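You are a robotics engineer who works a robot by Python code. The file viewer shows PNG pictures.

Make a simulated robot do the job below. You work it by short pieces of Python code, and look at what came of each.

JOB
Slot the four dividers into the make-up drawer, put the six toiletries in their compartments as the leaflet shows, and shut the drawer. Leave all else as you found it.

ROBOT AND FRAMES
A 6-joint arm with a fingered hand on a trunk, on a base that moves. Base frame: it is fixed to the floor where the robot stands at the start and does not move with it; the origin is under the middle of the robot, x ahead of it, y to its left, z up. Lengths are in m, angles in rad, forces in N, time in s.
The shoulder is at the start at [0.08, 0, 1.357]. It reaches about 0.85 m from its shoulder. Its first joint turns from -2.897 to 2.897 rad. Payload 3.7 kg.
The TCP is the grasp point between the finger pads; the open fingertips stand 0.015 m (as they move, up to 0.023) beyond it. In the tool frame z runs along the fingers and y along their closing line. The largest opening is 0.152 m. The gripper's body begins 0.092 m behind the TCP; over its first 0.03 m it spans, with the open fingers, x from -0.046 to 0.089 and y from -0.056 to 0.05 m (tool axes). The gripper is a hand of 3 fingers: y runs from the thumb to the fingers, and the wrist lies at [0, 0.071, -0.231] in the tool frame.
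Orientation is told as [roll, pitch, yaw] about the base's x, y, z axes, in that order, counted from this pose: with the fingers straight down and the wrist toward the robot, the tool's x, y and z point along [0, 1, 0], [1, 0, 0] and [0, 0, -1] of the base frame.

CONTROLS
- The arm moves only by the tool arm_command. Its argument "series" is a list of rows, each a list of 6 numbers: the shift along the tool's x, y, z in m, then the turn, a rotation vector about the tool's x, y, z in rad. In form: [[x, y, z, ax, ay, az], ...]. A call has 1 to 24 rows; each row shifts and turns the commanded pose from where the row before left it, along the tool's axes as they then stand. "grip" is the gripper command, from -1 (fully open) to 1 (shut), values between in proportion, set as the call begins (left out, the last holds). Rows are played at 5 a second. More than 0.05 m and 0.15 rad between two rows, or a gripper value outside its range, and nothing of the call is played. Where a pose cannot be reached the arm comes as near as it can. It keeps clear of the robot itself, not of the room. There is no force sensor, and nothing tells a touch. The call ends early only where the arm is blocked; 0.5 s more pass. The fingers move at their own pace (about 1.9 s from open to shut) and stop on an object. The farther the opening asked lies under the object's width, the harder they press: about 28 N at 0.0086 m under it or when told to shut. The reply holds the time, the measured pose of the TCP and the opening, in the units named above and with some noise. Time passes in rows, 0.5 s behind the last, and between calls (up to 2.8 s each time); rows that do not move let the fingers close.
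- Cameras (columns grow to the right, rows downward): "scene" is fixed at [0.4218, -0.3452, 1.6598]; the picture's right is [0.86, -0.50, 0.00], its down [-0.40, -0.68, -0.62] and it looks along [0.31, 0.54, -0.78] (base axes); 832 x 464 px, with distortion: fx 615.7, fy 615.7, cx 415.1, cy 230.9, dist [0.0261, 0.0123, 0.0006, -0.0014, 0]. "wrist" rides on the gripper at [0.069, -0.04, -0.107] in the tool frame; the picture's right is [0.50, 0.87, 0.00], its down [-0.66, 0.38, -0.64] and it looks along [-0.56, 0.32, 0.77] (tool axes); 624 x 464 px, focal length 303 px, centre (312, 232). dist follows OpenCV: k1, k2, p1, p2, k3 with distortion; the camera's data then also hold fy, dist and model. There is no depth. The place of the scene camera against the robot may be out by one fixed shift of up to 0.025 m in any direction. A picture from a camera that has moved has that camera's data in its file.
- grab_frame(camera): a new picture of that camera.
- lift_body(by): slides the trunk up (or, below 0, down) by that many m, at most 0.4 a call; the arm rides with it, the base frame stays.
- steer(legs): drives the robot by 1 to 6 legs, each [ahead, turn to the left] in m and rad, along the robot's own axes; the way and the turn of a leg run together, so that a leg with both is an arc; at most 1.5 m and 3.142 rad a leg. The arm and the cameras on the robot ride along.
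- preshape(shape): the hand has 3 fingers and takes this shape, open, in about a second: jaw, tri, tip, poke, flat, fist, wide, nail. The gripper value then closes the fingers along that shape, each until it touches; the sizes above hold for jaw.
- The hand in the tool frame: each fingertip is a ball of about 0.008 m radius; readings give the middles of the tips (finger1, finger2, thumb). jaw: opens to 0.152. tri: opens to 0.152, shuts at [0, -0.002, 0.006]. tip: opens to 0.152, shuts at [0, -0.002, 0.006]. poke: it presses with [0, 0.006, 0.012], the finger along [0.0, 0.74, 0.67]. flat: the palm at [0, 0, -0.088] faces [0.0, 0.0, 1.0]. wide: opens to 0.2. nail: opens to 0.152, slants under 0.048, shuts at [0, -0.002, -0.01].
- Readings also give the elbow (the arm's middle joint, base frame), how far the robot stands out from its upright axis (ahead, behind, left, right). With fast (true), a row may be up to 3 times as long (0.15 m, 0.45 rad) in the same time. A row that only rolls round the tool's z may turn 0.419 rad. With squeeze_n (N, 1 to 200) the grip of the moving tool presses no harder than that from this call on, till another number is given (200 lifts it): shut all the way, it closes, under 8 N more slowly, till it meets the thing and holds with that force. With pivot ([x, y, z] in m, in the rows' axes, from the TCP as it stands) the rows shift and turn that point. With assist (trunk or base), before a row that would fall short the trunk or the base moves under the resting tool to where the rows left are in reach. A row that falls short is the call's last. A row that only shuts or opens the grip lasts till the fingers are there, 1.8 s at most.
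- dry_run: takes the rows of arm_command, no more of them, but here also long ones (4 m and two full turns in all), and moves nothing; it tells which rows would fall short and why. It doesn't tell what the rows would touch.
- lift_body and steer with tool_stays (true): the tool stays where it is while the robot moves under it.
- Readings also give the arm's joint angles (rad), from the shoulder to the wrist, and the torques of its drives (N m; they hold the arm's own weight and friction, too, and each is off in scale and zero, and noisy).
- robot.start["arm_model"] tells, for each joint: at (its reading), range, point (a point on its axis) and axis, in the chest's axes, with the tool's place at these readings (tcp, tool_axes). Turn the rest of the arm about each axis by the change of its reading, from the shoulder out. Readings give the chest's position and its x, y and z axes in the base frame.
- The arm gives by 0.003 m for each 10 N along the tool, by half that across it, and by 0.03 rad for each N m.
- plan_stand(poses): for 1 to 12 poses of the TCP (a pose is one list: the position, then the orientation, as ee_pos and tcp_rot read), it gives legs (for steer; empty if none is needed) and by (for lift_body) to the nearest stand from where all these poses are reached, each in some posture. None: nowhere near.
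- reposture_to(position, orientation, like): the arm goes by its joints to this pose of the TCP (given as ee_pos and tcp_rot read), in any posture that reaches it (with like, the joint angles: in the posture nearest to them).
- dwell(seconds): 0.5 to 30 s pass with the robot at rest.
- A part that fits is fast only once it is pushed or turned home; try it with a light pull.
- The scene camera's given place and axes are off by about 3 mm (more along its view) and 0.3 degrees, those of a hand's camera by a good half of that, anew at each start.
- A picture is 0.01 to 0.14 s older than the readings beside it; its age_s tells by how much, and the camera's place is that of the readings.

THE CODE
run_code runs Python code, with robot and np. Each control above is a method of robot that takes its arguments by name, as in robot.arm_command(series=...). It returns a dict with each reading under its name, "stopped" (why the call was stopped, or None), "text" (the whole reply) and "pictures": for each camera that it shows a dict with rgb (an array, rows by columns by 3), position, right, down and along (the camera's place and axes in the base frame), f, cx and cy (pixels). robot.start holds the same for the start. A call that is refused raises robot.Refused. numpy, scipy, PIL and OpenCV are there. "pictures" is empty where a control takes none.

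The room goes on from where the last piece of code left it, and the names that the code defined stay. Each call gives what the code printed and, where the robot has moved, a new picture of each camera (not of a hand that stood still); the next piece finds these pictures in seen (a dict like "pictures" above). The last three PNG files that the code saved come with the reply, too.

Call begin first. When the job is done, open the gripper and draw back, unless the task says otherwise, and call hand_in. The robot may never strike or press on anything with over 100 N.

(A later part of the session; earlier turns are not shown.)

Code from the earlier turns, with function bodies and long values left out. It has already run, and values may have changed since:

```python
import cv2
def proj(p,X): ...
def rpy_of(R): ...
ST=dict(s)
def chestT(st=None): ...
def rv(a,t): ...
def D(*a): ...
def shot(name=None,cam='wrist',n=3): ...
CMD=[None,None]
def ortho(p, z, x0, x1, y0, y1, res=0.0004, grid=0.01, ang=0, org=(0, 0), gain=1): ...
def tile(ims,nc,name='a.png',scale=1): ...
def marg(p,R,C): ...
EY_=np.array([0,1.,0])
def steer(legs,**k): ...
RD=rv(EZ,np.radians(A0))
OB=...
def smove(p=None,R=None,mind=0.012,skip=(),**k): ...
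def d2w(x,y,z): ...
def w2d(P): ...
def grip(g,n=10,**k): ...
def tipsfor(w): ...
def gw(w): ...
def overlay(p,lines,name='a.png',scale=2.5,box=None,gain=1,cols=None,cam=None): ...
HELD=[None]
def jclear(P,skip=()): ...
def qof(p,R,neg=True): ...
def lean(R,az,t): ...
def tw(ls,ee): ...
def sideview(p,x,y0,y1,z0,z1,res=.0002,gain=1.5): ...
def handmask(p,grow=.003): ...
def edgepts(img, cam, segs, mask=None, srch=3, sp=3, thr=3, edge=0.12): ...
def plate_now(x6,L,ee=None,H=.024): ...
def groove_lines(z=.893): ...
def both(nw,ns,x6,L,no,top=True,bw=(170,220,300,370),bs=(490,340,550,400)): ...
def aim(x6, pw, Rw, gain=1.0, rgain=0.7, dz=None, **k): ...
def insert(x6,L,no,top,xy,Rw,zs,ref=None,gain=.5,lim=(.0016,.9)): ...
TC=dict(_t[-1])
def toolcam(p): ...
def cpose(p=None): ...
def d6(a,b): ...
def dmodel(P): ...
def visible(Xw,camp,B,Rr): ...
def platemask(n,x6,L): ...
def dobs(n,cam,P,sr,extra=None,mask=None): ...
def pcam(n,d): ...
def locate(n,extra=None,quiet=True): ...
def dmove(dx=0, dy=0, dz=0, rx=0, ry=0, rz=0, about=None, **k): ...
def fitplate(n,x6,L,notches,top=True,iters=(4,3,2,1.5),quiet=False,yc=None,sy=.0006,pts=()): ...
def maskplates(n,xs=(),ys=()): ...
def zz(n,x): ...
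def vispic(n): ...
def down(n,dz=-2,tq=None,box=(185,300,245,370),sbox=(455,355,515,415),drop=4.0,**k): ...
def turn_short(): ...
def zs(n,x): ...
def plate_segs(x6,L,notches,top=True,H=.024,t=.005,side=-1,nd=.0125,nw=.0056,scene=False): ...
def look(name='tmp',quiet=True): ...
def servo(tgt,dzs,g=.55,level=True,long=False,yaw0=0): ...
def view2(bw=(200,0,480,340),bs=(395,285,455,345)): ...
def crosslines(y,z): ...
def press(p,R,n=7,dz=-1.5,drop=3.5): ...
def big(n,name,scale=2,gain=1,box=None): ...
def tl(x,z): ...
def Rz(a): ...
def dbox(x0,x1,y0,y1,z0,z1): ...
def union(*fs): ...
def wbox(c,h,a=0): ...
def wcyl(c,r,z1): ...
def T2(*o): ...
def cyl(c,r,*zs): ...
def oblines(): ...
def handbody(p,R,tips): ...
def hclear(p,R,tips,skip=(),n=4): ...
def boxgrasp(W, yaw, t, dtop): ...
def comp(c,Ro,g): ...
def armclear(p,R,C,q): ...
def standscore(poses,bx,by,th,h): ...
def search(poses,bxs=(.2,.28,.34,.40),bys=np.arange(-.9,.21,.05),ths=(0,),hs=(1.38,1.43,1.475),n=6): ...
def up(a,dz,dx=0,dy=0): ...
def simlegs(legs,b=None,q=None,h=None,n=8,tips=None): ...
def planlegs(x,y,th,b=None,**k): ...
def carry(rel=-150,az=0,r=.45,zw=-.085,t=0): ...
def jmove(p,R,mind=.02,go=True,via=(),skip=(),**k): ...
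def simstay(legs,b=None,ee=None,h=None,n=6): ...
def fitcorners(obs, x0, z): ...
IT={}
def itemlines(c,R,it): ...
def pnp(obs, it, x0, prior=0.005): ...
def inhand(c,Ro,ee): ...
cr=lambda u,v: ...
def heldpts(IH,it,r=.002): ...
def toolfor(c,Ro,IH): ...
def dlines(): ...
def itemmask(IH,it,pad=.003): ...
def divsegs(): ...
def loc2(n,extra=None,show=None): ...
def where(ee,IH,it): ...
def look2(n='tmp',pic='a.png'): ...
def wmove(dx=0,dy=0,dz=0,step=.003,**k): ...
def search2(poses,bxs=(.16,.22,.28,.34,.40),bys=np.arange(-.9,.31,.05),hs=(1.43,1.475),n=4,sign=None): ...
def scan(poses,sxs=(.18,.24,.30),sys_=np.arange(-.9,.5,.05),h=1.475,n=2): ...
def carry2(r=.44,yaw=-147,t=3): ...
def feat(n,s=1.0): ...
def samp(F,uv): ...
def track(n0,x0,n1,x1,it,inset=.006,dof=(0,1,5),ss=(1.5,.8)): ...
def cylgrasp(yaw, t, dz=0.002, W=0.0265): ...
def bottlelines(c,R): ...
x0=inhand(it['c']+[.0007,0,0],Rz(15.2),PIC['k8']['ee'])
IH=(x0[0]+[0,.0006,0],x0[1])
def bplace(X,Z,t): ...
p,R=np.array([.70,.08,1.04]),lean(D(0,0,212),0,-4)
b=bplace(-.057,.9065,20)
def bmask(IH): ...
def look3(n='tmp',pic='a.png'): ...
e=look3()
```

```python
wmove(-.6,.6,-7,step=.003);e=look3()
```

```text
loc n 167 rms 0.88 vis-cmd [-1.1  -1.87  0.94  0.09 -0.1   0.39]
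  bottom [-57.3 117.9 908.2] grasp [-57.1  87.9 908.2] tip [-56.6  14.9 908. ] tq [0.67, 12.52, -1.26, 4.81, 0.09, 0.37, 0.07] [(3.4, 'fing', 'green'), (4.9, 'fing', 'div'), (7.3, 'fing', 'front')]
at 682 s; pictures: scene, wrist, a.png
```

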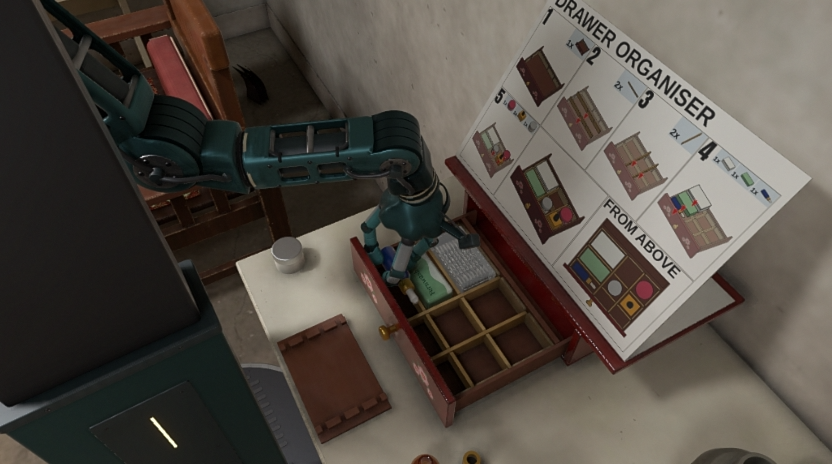

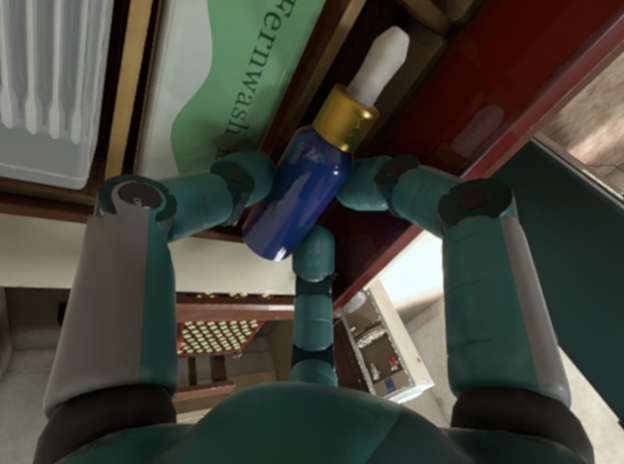

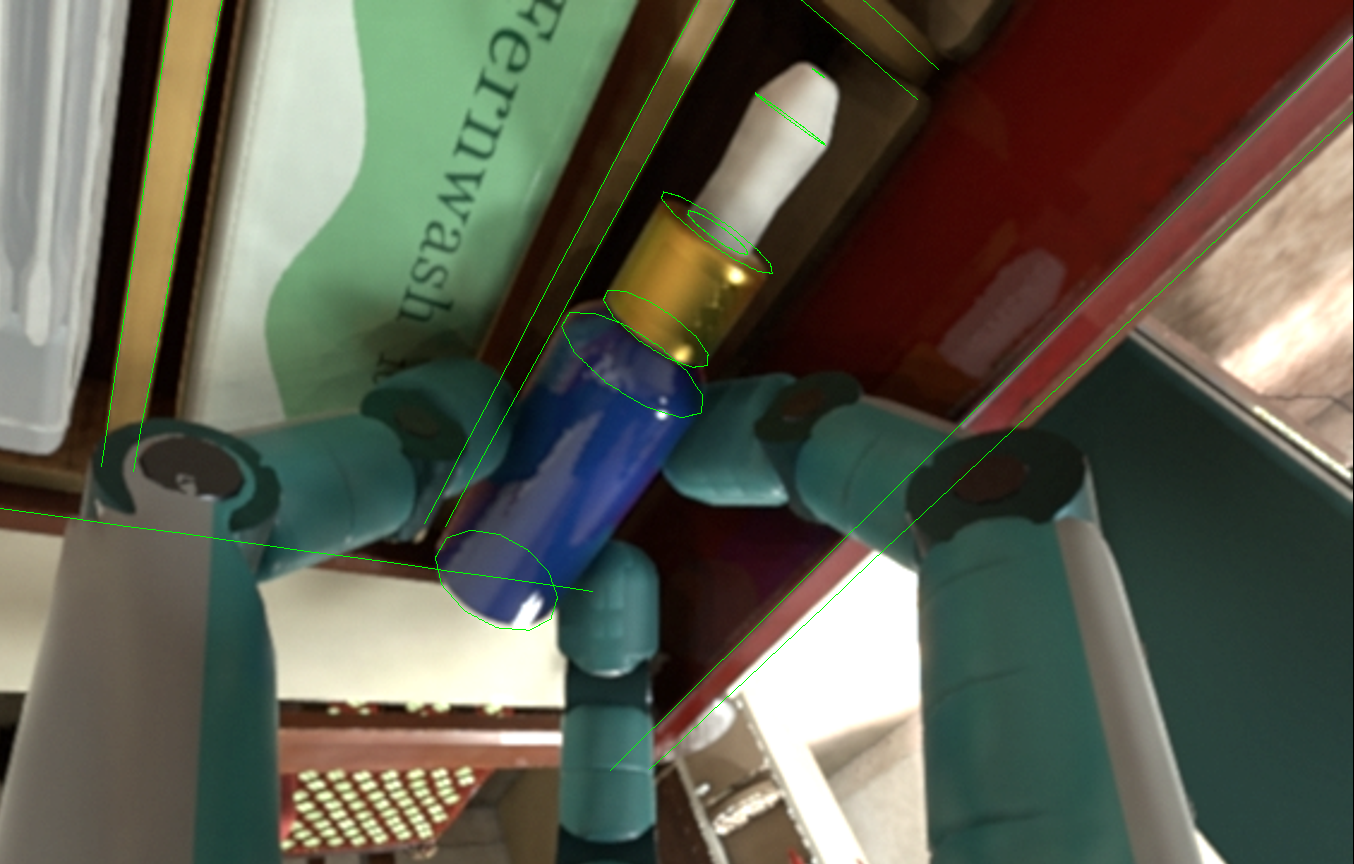

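```python
wmove(-.8,-.3,0)
grip(gw(.048),7);HELD[0]=None;print(ST['joint torques'])
```

```text
w 0.0484 [[0.0276, 0.0162, 0.0058], [-0.0277, 0.0154, 0.0055], [-0.0007, -0.032, 0.0059]]
[1.68, 10.09, -1.23, 3.86, -0.24, -0.44, 0.09]
at 685 s; pictures: scene, wrist
```

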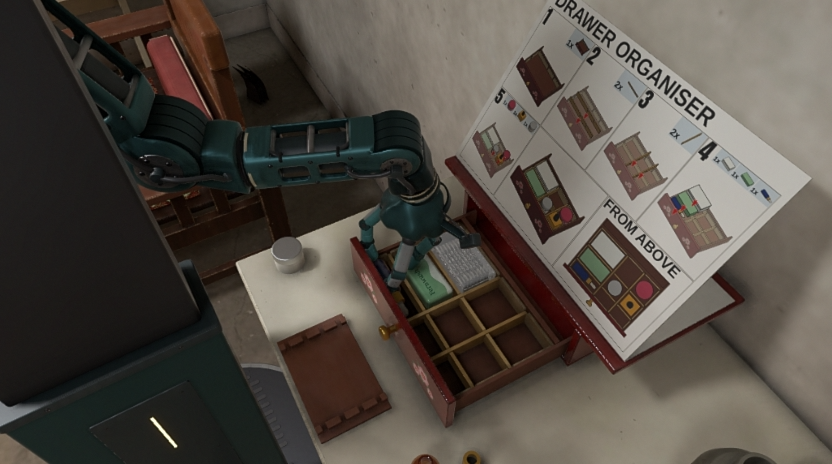

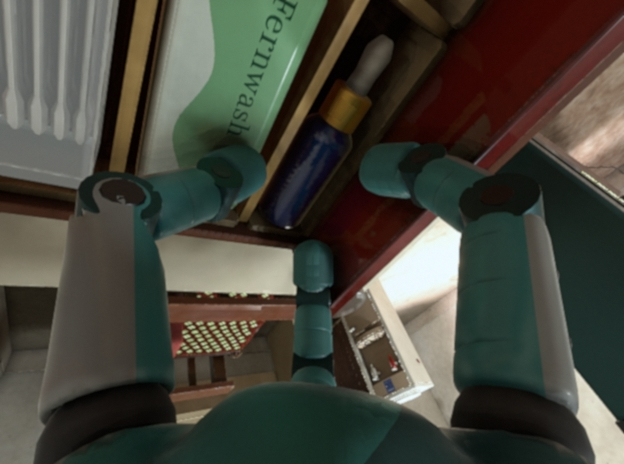

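```python
wmove(1.5,0,8,step=.003);wmove(6,0,40,step=.01)
shot('k10');loc2('k10')
overlay(vispic('k10'),bottlelines(d2w(-.068,.0874,.8795),RD)+dlines(),'a.png',scale=2.4,gain=2,box=(60,0,624,360));
```

```text
loc n 155 rms 0.58 vis-cmd [-0.71 -3.97 -1.22 -0.04 -0.09  0.11]
at 689 s; pictures: scene, wrist, a.png
```

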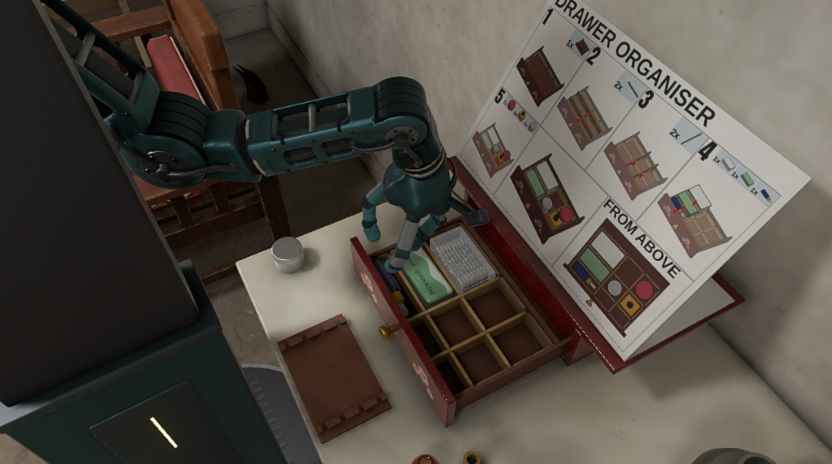

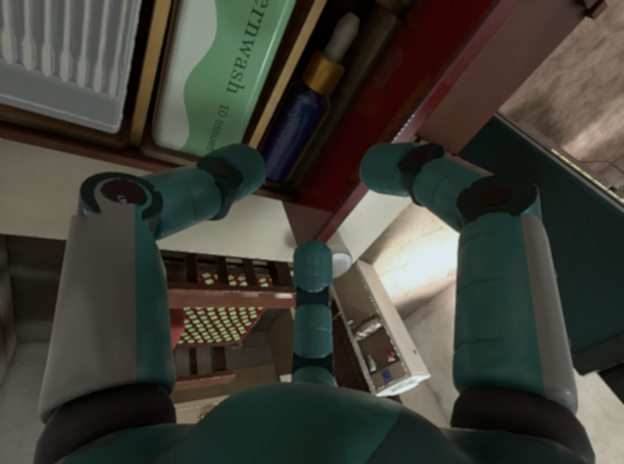

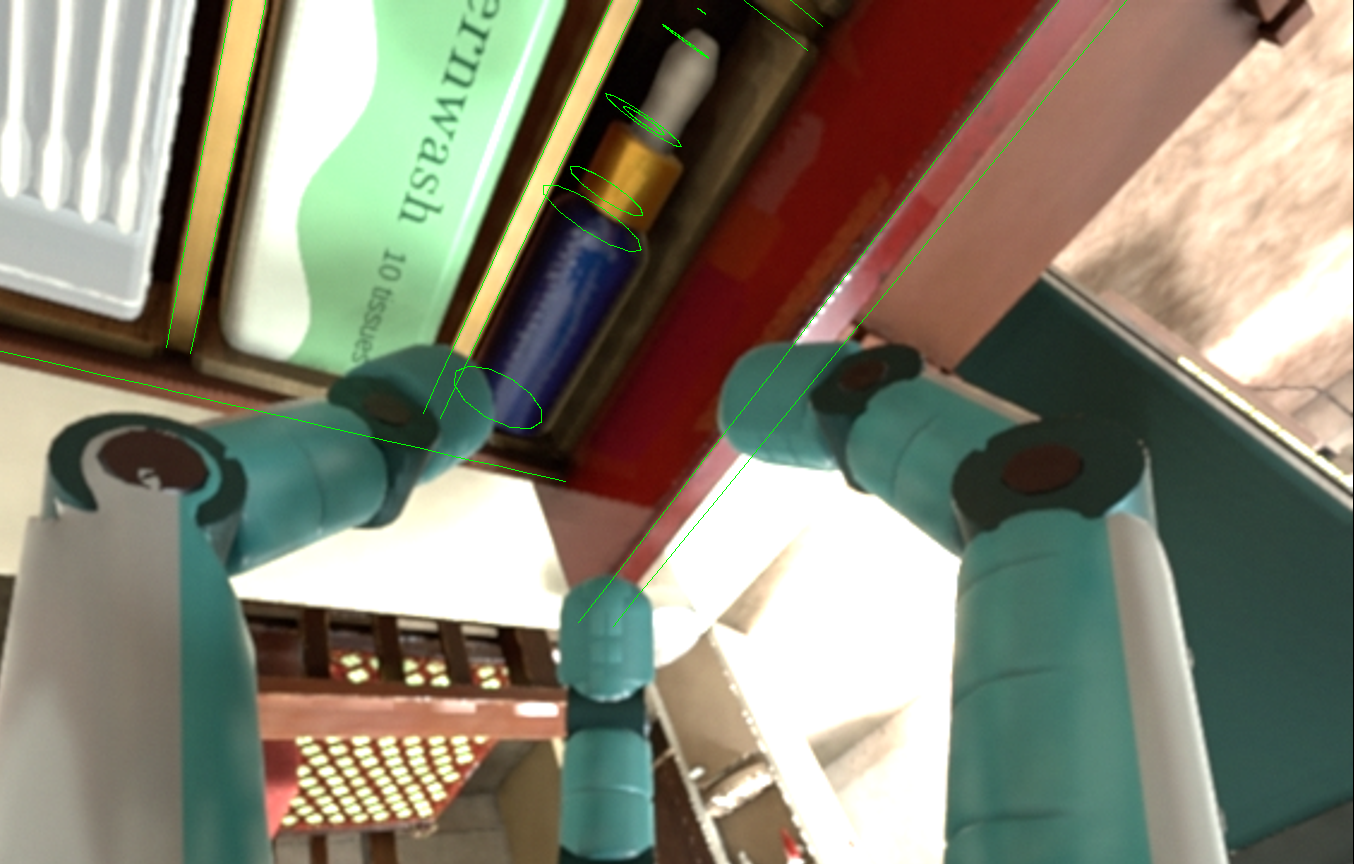

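```python
OB['blue']=dbox(-82,-54,17,122,865,894)
grip(gw(.085),2)
R=D(0,0,195)
jmove(np.array([.545,.258,.97]),R,via=[(CMD[0]+[0,.01,.07],lean(D(0,0,185),0,-10)),(np.array([.57,.24,1.02]),R)],step=.03,mind=.015)
shot('j5')
tile([ortho(n,z,.505,.59,.215,.30,res=.0002,grid=.01,gain=1.1) for z in(.88,.89) for n in('j5','s0','w1','ut1')],4,'a.png',1)
```

```text
w 0.0849 [[0.0424, 0.025, 0.0069], [-0.044, 0.0255, 0.0064], [0.0001, -0.0507, 0.0058]]
q [ 2.   -0.27  0.    2.22  0.43 -1.39  2.5 ] clear [(0.036, 'fing', 'front'), (0.062, 'fing', 'swab'), (0.063, 'fing', 'green')] max tilt 17
err mm [ 0.3 -2.1  0.1] deg [0.11 0.03 0.05] t 693.2 ee [0.5453, 0.2559, 0.9701] rpy deg [  -0.11    0.   -164.95] w 0.085 q [2.012, -0.264, 0.0, 2.22, 0.435, -1.401, 2.494] chest [0.2954, 0.2423, 1.4739] base [0.2996, 0.2419, 1.58]
at 693 s; pictures: scene, wrist, a.png
```

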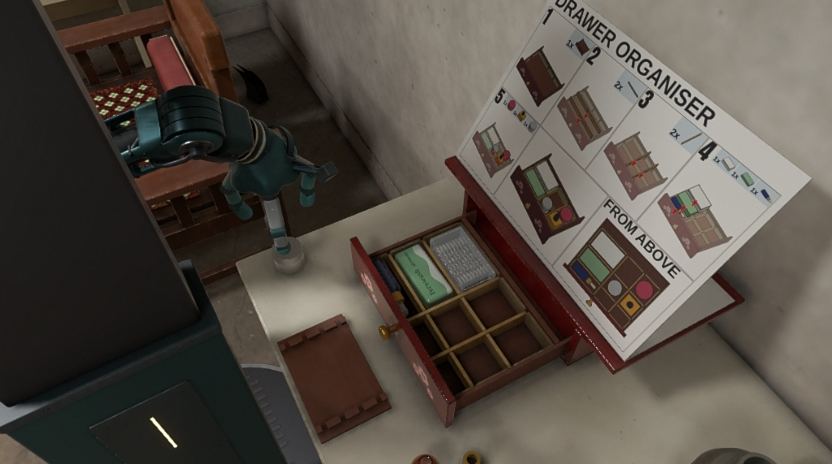

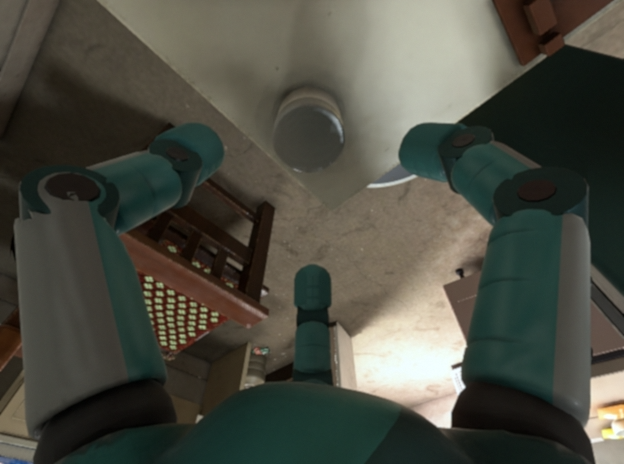

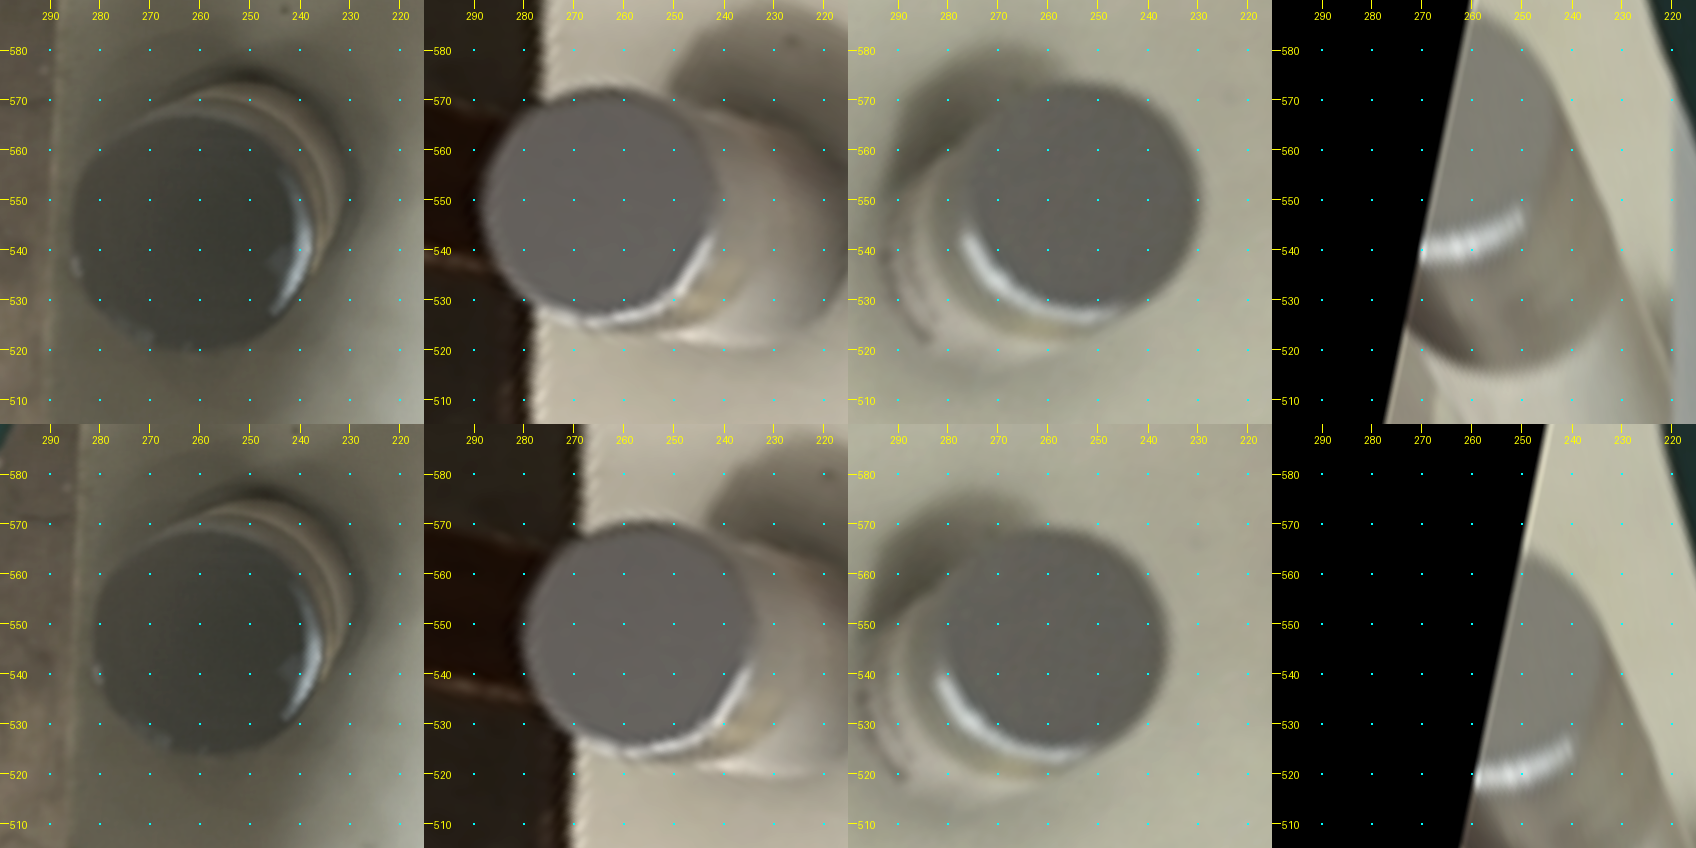

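```python
it=IT['jar']=dict(c=np.array([.5465,.2587,.8885]),W=.047,L=.047,H=.0385)
OB['jar']=wcyl(it['c'],.0235,.8885)
def jarlines(c,R,it):
    L=[];aa=np.linspace(0,2*np.pi,25)
    for z in(0,-it['H']):
        P=[c+R@[it['W']/2*np.cos(t),it['W']/2*np.sin(t),z] for t in aa];L+=list(zip(P[:-1],P[1:]))
    return L
grip(gw(.07),2)
a=(it['c']+[0,.001,-.0075+.006],R)
smove(*up(a,.025),step=.015,mind=.004)
smove(*a,step=.006,mind=.004);print(ST['joint torques'])
shot('j6');overlay('j6',jarlines(it['c'],np.eye(3),it),'a.png',scale=3.5,gain=1.5,box=(170,60,470,320));
```

```text
w 0.0701 [[0.0366, 0.0214, 0.0053], [-0.0381, 0.0223, 0.0062], [0.0002, -0.043, 0.0055]]
clear [(0.018, 'fing', 'jar'), (0.048, 'fing', 'table')]
err mm [ 0.7 -2.3  0.9] deg [ 0.14 -0.08  0.05] t 695.9 ee [0.5472, 0.2574, 0.9129] rpy deg [  -0.11    0.11 -164.95] w 0.0705 q [2.002, -0.286, 0.0, 2.016, 0.456, -1.192, 2.403] chest [0.2948, 0.2425, 1.4739] base [0.2996, 0.2419, 1.58]
clear [(0.01, 'fing', 'jar'), (0.023, 'fing', 'table')]
err mm [ 0.3 -1.3  0.1] deg [ 0.14 -0.08  0.05] t 697.6 ee [0.5468, 0.2584, 0.8871] rpy deg [  -0.11    0.11 -164.95] w 0.0705 q [1.998, -0.284, 0.0, 1.92, 0.473, -1.107, 2.36] chest [0.2948, 0.2425, 1.4739] base [0.2996, 0.2419, 1.58]
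[1.11, 2.16, -1.3, 5.28, 0.27, 0.7, 0.09]
at 698 s; pictures: scene, wrist, a.png
```

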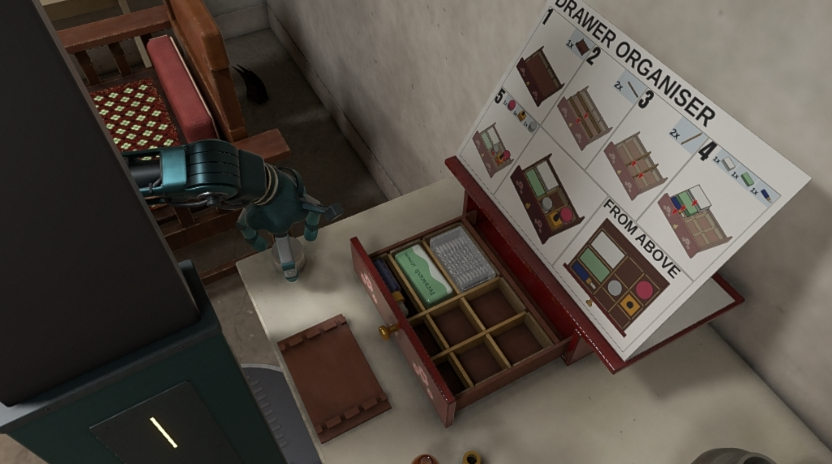

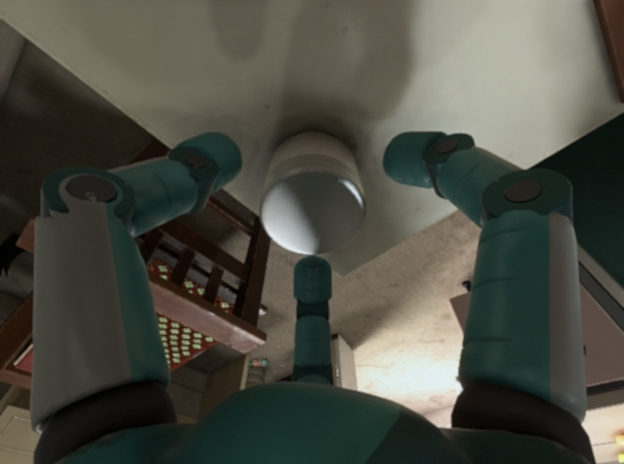

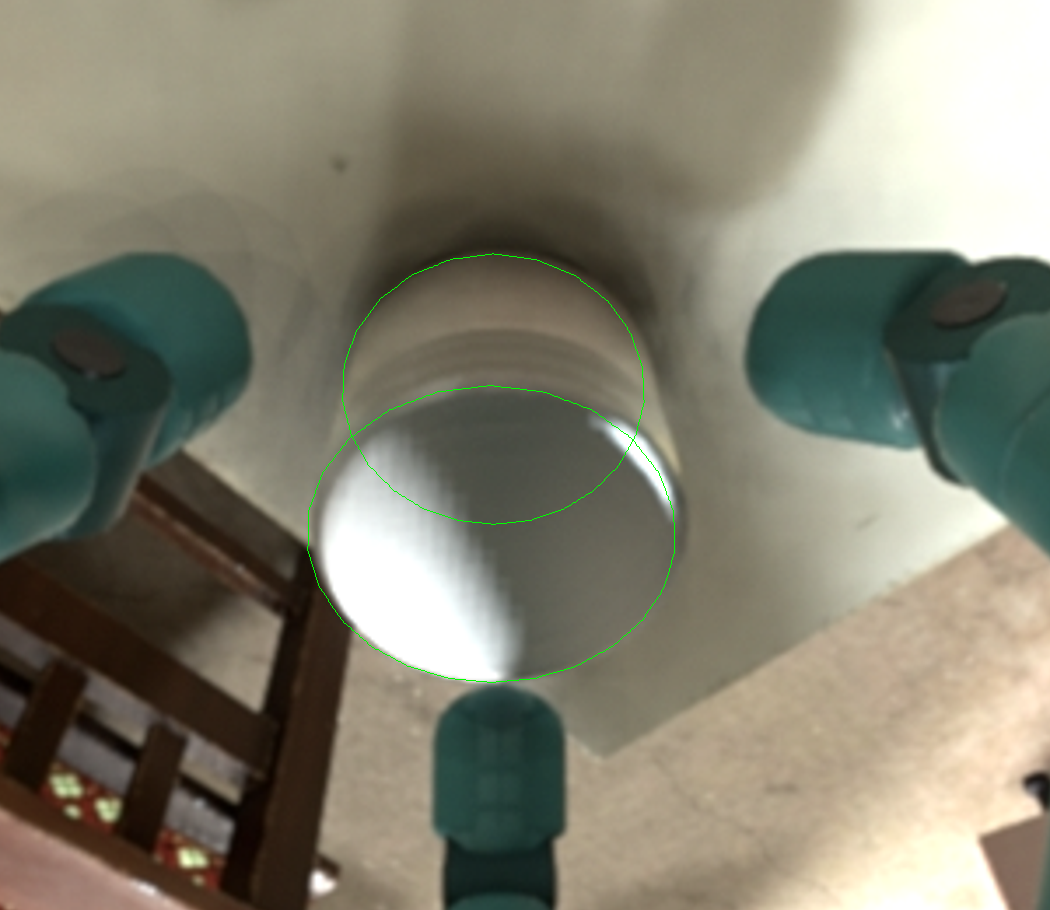

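```python
it['W']=it['L']=.048
grip(1,8,squeeze_n=12);shot('j7');OB.pop('jar')
smove(CMD[0]+[0,0,.04],step=.008,mind=.002);print(ST['fingertips']);shot('j8')
IH=(np.array([0.0003,0.0003,-.0015]),R.T)
tile([overlay(n,jarlines(*IH,it),None,scale=3.5,gain=1.5,box=(190,90,440,300),cam=TC) for n in('j7','j8')],2,'a.png')
```

```text
w 0.0435 [[0.0248, 0.0138, 0.0055], [-0.0262, 0.0149, 0.0057], [0.0007, -0.0275, 0.0059]]
clear [(0.023, 'fing', 'table'), (0.042, 'cam', 'front')]
err mm [ 0.7 -1.5  0.4] deg [ 0.14 -0.08  0.05] t 702.5 ee [0.5472, 0.2582, 0.9274] rpy deg [  -0.11    0.11 -164.95] w 0.0435 q [1.998, -0.284, 0.0, 2.068, 0.445, -1.241, 2.431] chest [0.295, 0.2425, 1.4739] base [0.2996, 0.2419, 1.58]
[[0.0248, 0.0138, 0.0055], [-0.0262, 0.0149, 0.0057], [0.0007, -0.0275, 0.0059]]
at 703 s; pictures: scene, wrist, a.png
```

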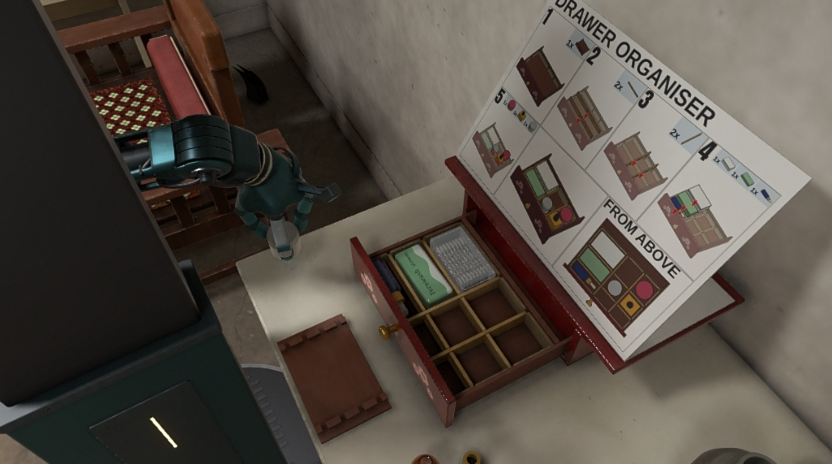

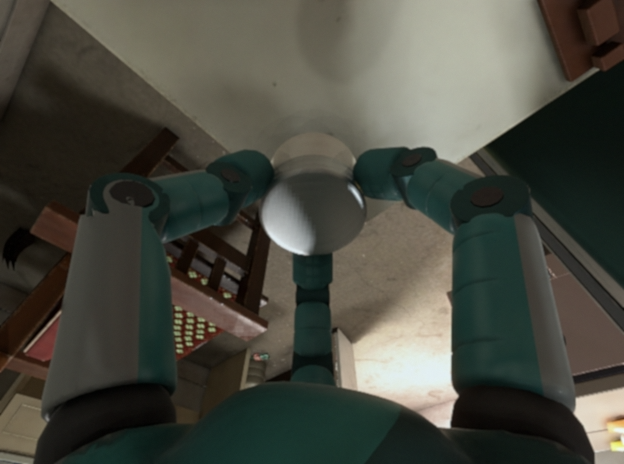

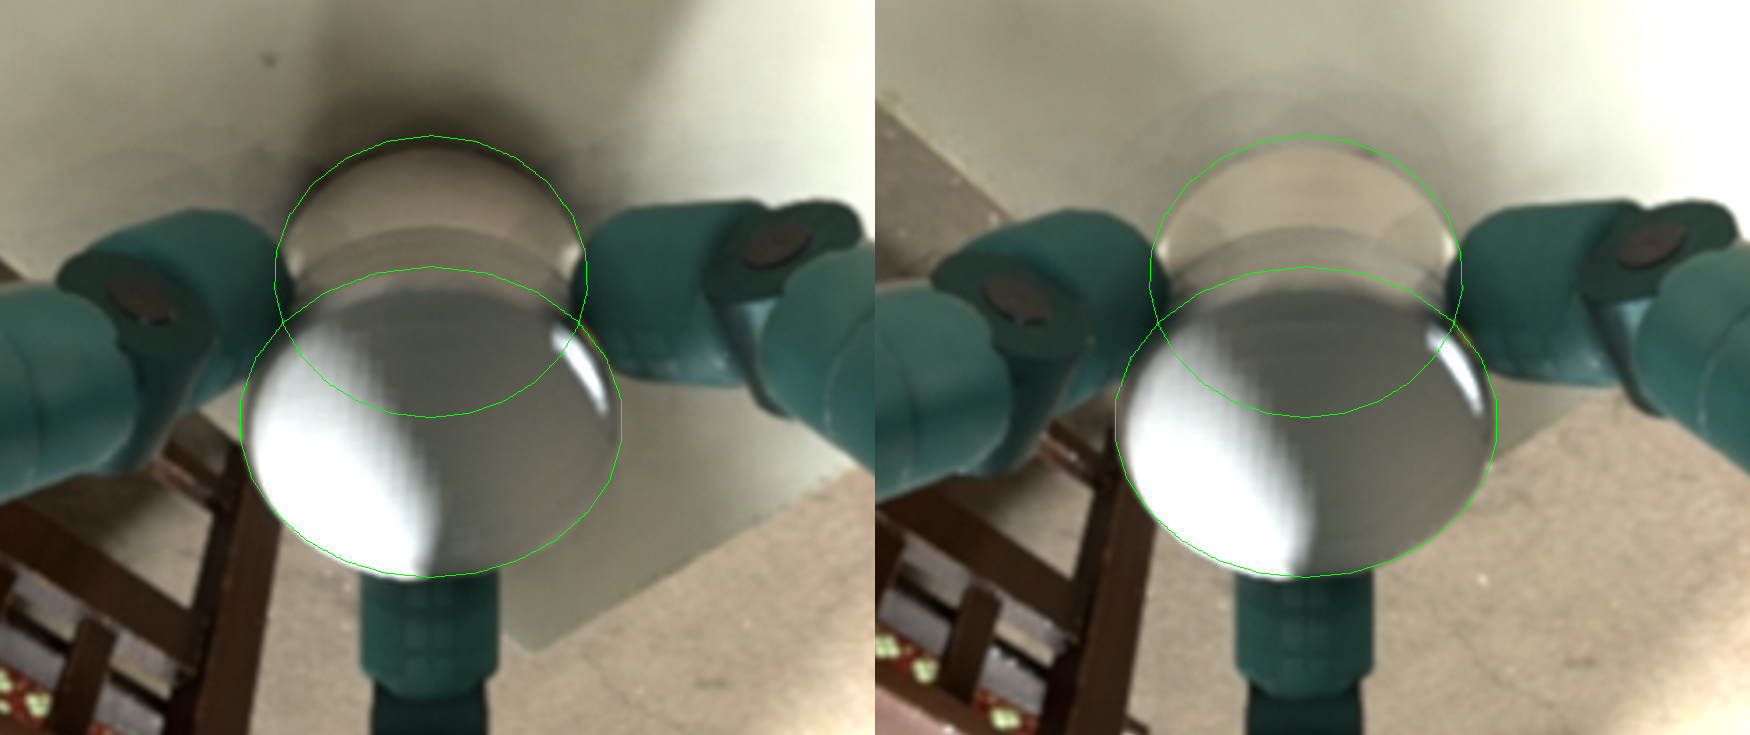

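```python
IH=(np.array([-.0006,.0008,-.0015]),IH[1])
def jarpts(IH,it,r=.003):
    c,R=IH;return [(c+R@[(it['W']/2-r)*np.cos(t),(it['W']/2-r)*np.sin(t),z],r) for t in np.linspace(0,2*np.pi,13)[:-1] for z in(-r,r-it['H'])]
HELD[0]=jarpts(IH,it)
def jmask(IH):
    m=np.zeros((464,624),np.uint8);P=np.array([q for l in jarlines(*IH,it) for q in l]);cv2.fillConvexPoly(m,cv2.convexHull(proj(TC,P).astype(np.int32)),1);return cv2.dilate(m,np.ones((13,13),np.uint8))
def look4(n='tmp',pic='a.png'):
    shot(n,n=2);ee=loc2(n,jmask(IH));m=where(ee,IH,it);print('  ',hclear(*ee,ST['fingertips'],n=3))
    if pic: overlay(vispic(n),dlines()+jarlines(ee[0]+ee[1]@IH[0],ee[1]@IH[1],it),pic,scale=2.4,gain=1.5,box=(60,0,624,360))
    return m
b=toolfor(d2w(-.01815,-.0286,.908),Rz(-5),IH);print(hclear(*b,tipsfor(.056)),marg(*b,chestT()))
jmove(*up(b,.04),via=[(CMD[0]+[0,-.005,.10],CMD[1]),up(b,.115,dx=-.01,dy=.01)],step=.03,mind=.01)
m=look4()
```

```text
[(3.0, 'fing', 'div'), (11.6, 'fing', 'green'), (16.0, 'fing', 'blue'), (26.0, 'fing', 'swab')] 0.28171436620548995
q [ 2.34  0.55  0.    1.06  0.58 -1.21  2.11] clear [(0.021, 'held', 'div'), (0.027, 'held', 'front'), (0.029, 'held', 'green')] max tilt 0
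time_s: 705.6
ee_pos: [0.6821, 0.0626, 1.0131]
tcp_rot: [0.002, -0.006, -2.944]
gripper_width: 0.043
shape: jaw
fingertips: [[0.0248, 0.0138, 0.0055], [-0.0256, 0.0154, 0.0055], [0.0007, -0.0275, 0.0059]]
joint angles: [2.281, 0.398, 0.0, 1.58, 0.525, -1.508, 2.334]
joint torques: [0.88, 12.79, -1.21, 5.62, 0.31, 0.86, 0.06]
elbow: [0.4203, 0.2143, 1.1728]
out of reach, approached as far as the arm can: row 13 (row 13: the arm would meet the robot's body; short by 0.021 m and 0.0 rad)
joints allow a turn about the tool's z of: [0.524, 0.0]
trunk travel left (down, up): [-0.835, 0.005]
robot x, y, heading: [0.2996, 0.2419, 1.58]
stands out: [0.268, 0.268, 0.304, 0.462]
chest position: [0.2948, 0.2427, 1.4739]
chest axes: [[-0.0048, 1.0, -0.0001], [-1.0, -0.0048, 0.0], [0.0, 0.0001, 1.0]]
Traceback (most recent call last):
  File "code178", line 12, in <module>
    jmove(*up(b,.04),via=[(CMD[0]+[0,-.005,.10],CMD[1]),up(b,.115,dx=-.01,dy=.01)],step=.03,mind=.01)
    ~~~~~^^^^^^^^^^^^^^^^^^^^^^^^^^^^^^^^^^^^^^^^^^^^^^^^^^^^^^^^^^^^^^^^^^^^^^^^^^^^^^^^^^^^^^^^^^^^
  File "code125", line 41, in jmove
    P[-1]=(np.array(p,float),R,qs[-1]);follow(P,**k)
                                       ~~~~~~^^^^^^^
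  File "code48", line 33, in follow
    print(r['text']);sync();raise Exception('stopped')
                            ^^^^^^^^^^^^^^^^^^^^^^^^^^
Exception: stopped
at 706 s; pictures: scene, wrist
```

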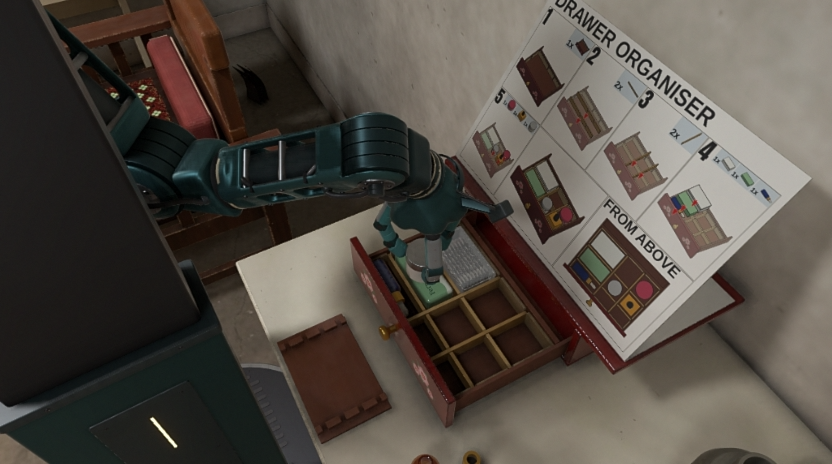

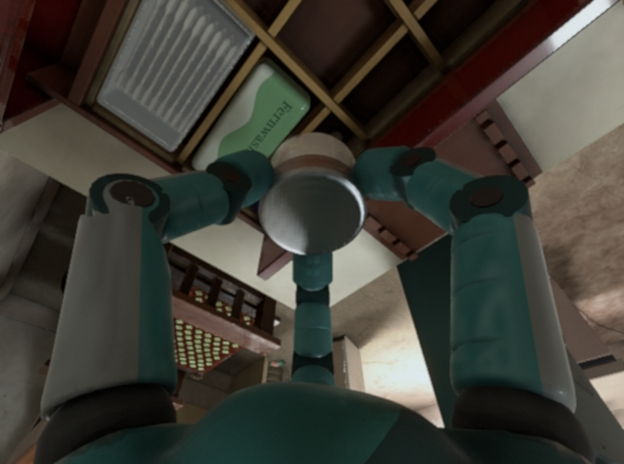

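```python
print(simstay([[-.11,0]]))
steer([[-.11,0]],tool_stays=True)
b=toolfor(d2w(-.01815,-.0286,.908),Rz(0),IH);print(hclear(*b,tipsfor(.056)),marg(*b,chestT()))
jmove(*up(b,.04),via=[up(b,.10,dx=-.005,dy=.005)],step=.03,mind=.01)
m=look4()
```

```text
(np.float64(0.44), np.float64(0.05), {'handle': 0.269, 'column': 0.057}, array([0.295, 0.133, 1.576]))
t 709.7 ee [0.6826, 0.0652, 1.0123] rpy deg [   0.17   -0.29 -168.39] w 0.0429 q [2.044, 0.225, 0.0, 1.845, 0.405, -1.496, 2.566] chest [0.2962, 0.1322, 1.4729] base [0.2984, 0.1327, 1.58]
base [0.2962 0.1322] 90.46981486207898
[(3.0, 'fing', 'div'), (13.6, 'fing', 'green'), (16.7, 'fing', 'blue'), (23.0, 'fing', 'swab')] 0.7116144121165022
q [ 2.15  0.33  0.    1.44  0.52 -1.29  2.28] clear [(0.021, 'held', 'div'), (0.029, 'held', 'green'), (0.036, 'held', 'swab')] max tilt 0
err mm [-0.1 -2.4  0.1] deg [ 0.06 -0.22 -0.01] t 711.8 ee [0.7057, 0.0082, 0.9466] rpy deg [   0.      0.23 -165.01] w 0.0436 q [2.155, 0.33, 0.0, 1.429, 0.524, -1.283, 2.276] chest [0.2963, 0.1318, 1.4729] base [0.2984, 0.1327, 1.58]
  loc n 273 rms 0.57 vis-cmd [-0.08 -1.88 -0.29  0.03 -0.39  0.04]
  bottom mid [-17.9 -30.5 909.2] turn [ 0.  -0.4  1.9] tq [1.08, 12.29, -1.25, 5.26, 0.35, 0.65, 0.05]
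   [(40.8, 'fing', 'front'), (43.0, 'fing', 'div'), (47.7, 'fing', 'blue')]
at 712 s; pictures: scene, wrist, a.png
```

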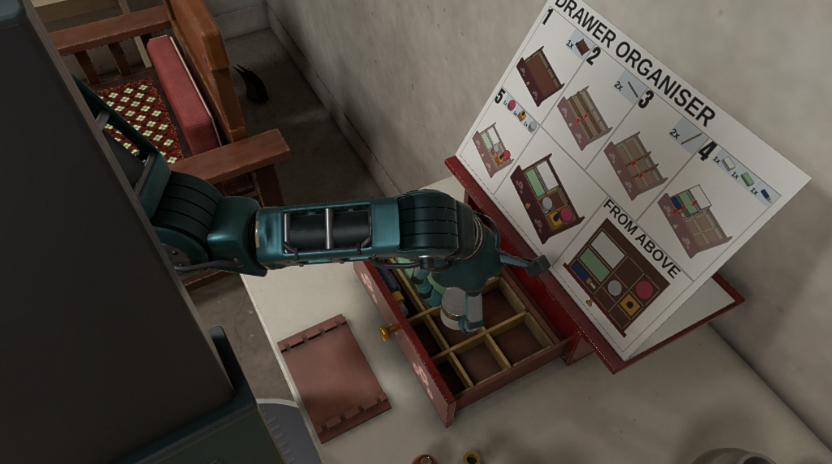

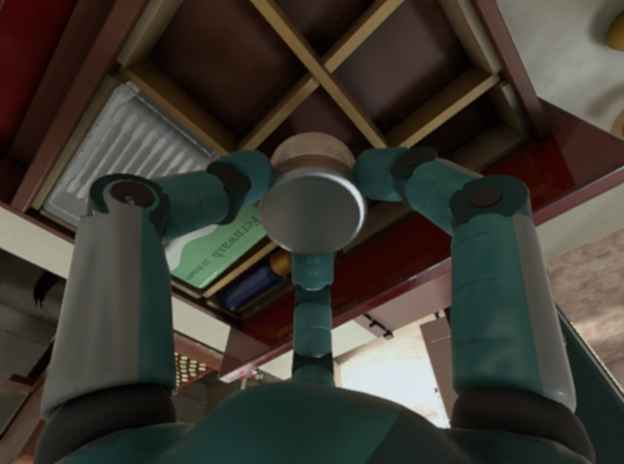

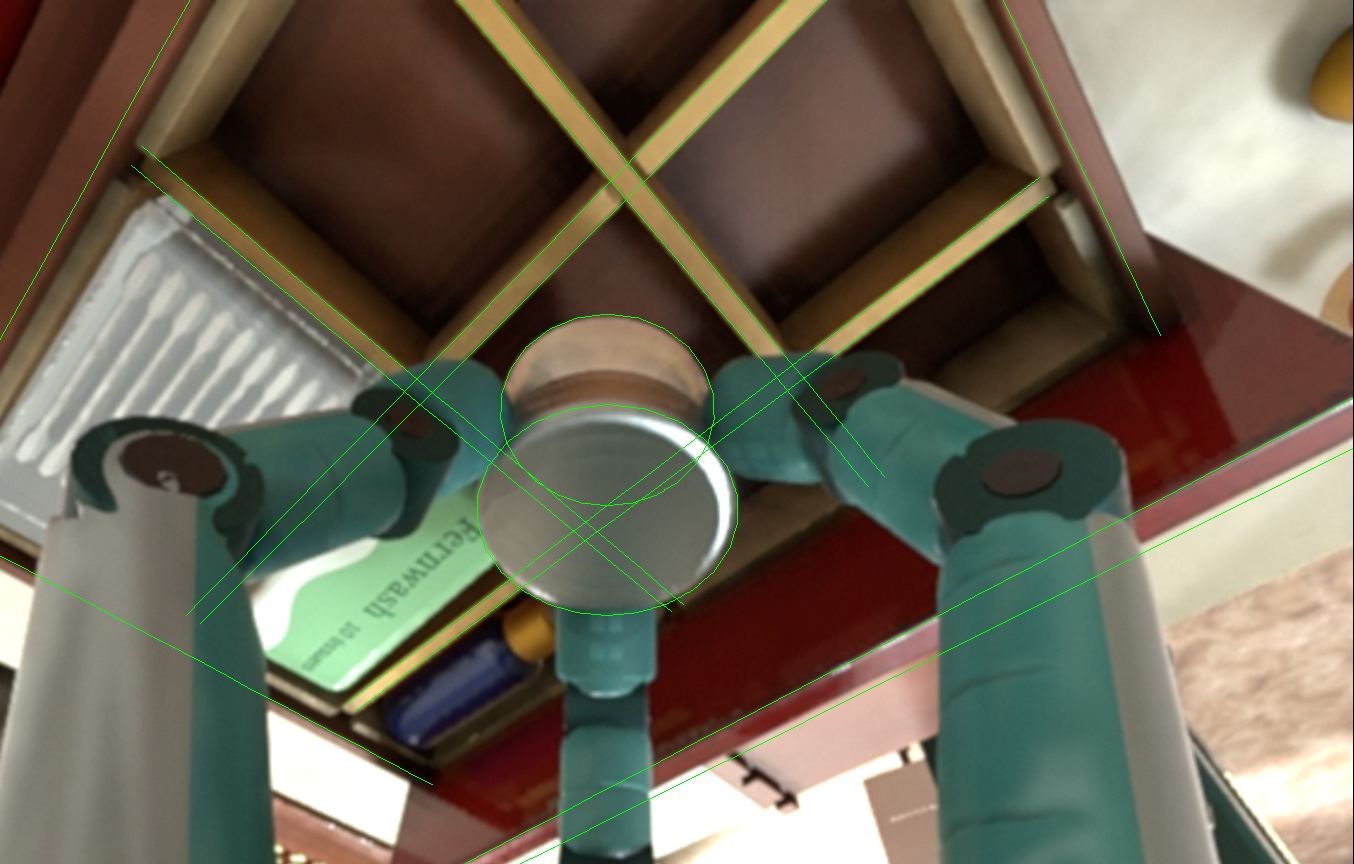

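```python
def stepto(m,x,y,z,step=.005): wmove(np.clip(x-m[0],-2.5,2.5),np.clip(y-m[1],-2.5,2.5),z-m[2],step=step)
stepto(m,-18.15,-28.6,894);m=look4(pic=None)
stepto(m,-18.15,-28.6,882,.004);m=look4(pic=None)
stepto(m,-18.15,-28.6,870,.004);m=look4()
```

```text
loc n 257 rms 0.50 vis-cmd [-0.82 -0.01 -0.04  0.04 -0.46 -0.01]
  bottom mid [-18.9 -26.8 894.2] turn [ 0.  -0.5  1.9] tq [0.95, 12.24, -1.15, 5.51, 0.38, 0.68, 0.05]
   [(28.1, 'fing', 'div'), (33.1, 'fing', 'green'), (33.6, 'fing', 'blue')]
  loc n 242 rms 0.51 vis-cmd [-0.41  0.78 -0.15  0.01 -0.43 -0.02]
  bottom mid [-17.8 -27.8 881.9] turn [ 0.  -0.4  1.9] tq [1.06, 12.31, -1.19, 5.39, 0.4, 0.65, 0.03]
   [(15.7, 'fing', 'div'), (23.7, 'fing', 'green'), (26.5, 'fing', 'blue')]
  loc n 234 rms 0.53 vis-cmd [-0.44  0.5   1.    0.03 -0.42 -0.02]
  bottom mid [-18.2 -28.9 871.1] turn [ 0.  -0.4  1.9] tq [0.98, 12.32, -1.19, 5.38, 0.39, 0.62, 0.06]
   [(5.0, 'fing', 'div'), (17.7, 'fing', 'green'), (22.6, 'fing', 'blue')]
at 718 s; pictures: scene, wrist, a.png
```

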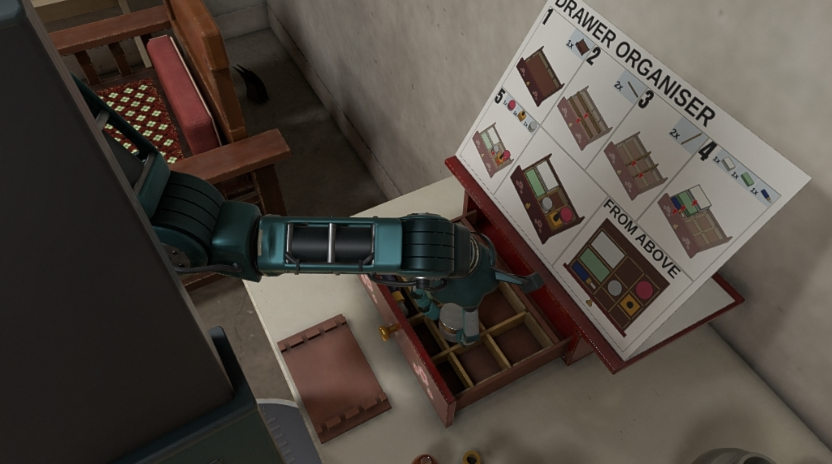

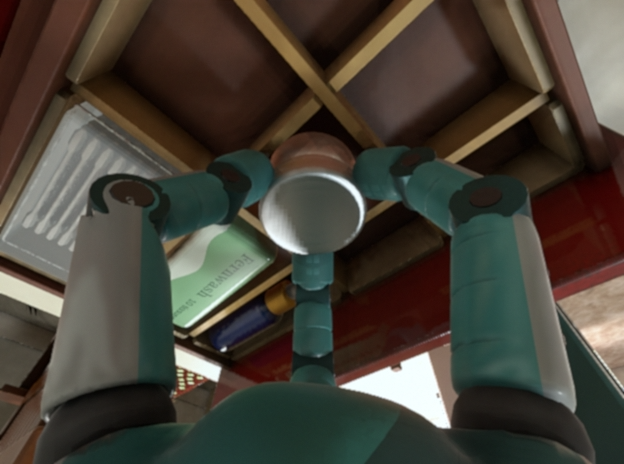

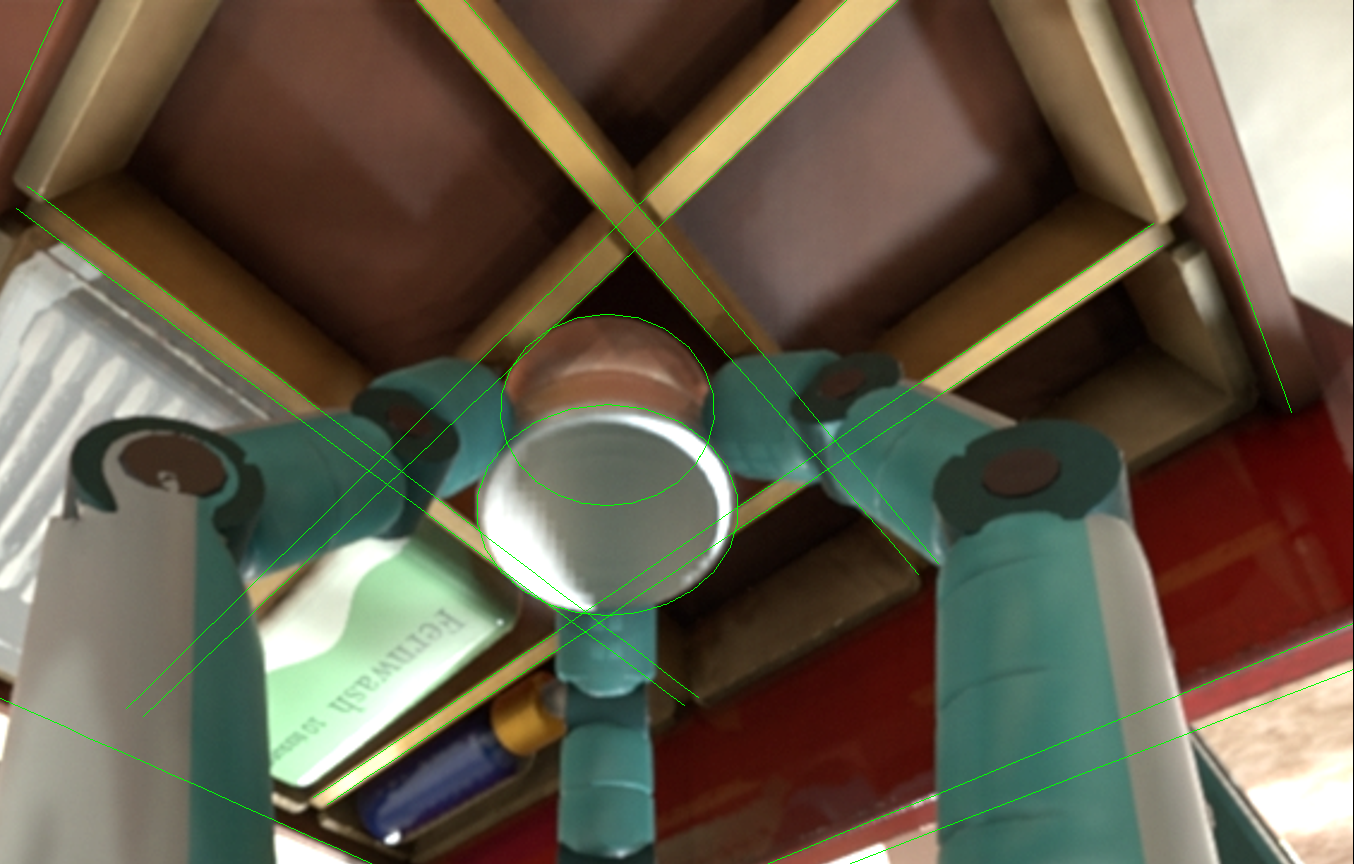

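```python
wmove(0,0,-2);print(ST['joint torques'])
grip(gw(.062),6);HELD[0]=None
wmove(0,0,20,step=.006);wmove(0,0,45,step=.015)
OB['jar']=wcyl(d2w(-.018,-.0286,.9),.0245,.904)
shot('j9');loc2('j9')
overlay(vispic('j9'),jarlines(d2w(-.018,-.0286,.904),RD,it),'a.png',scale=2.4,gain=1.5,box=(60,0,624,360))
tile([ortho(n,z,.51,.60,-.49,-.40,res=.0002,grid=.01,gain=1.2) for z in(.875,.895) for n in('g5','g6','t1','v3')],4,'b.png',.95)
```

```text
[0.98, 12.11, -1.17, 5.4, 0.38, 0.63, 0.06]
w 0.0607 [[0.033, 0.0204, 0.0085], [-0.0341, 0.0189, 0.0061], [0.0007, -0.0391, 0.0064]]
  loc n 318 rms 0.61 vis-cmd [-0.82 -1.82 -1.01  0.13 -0.29  0.  ]
at 725 s; pictures: scene, wrist, a.png, b.png
```

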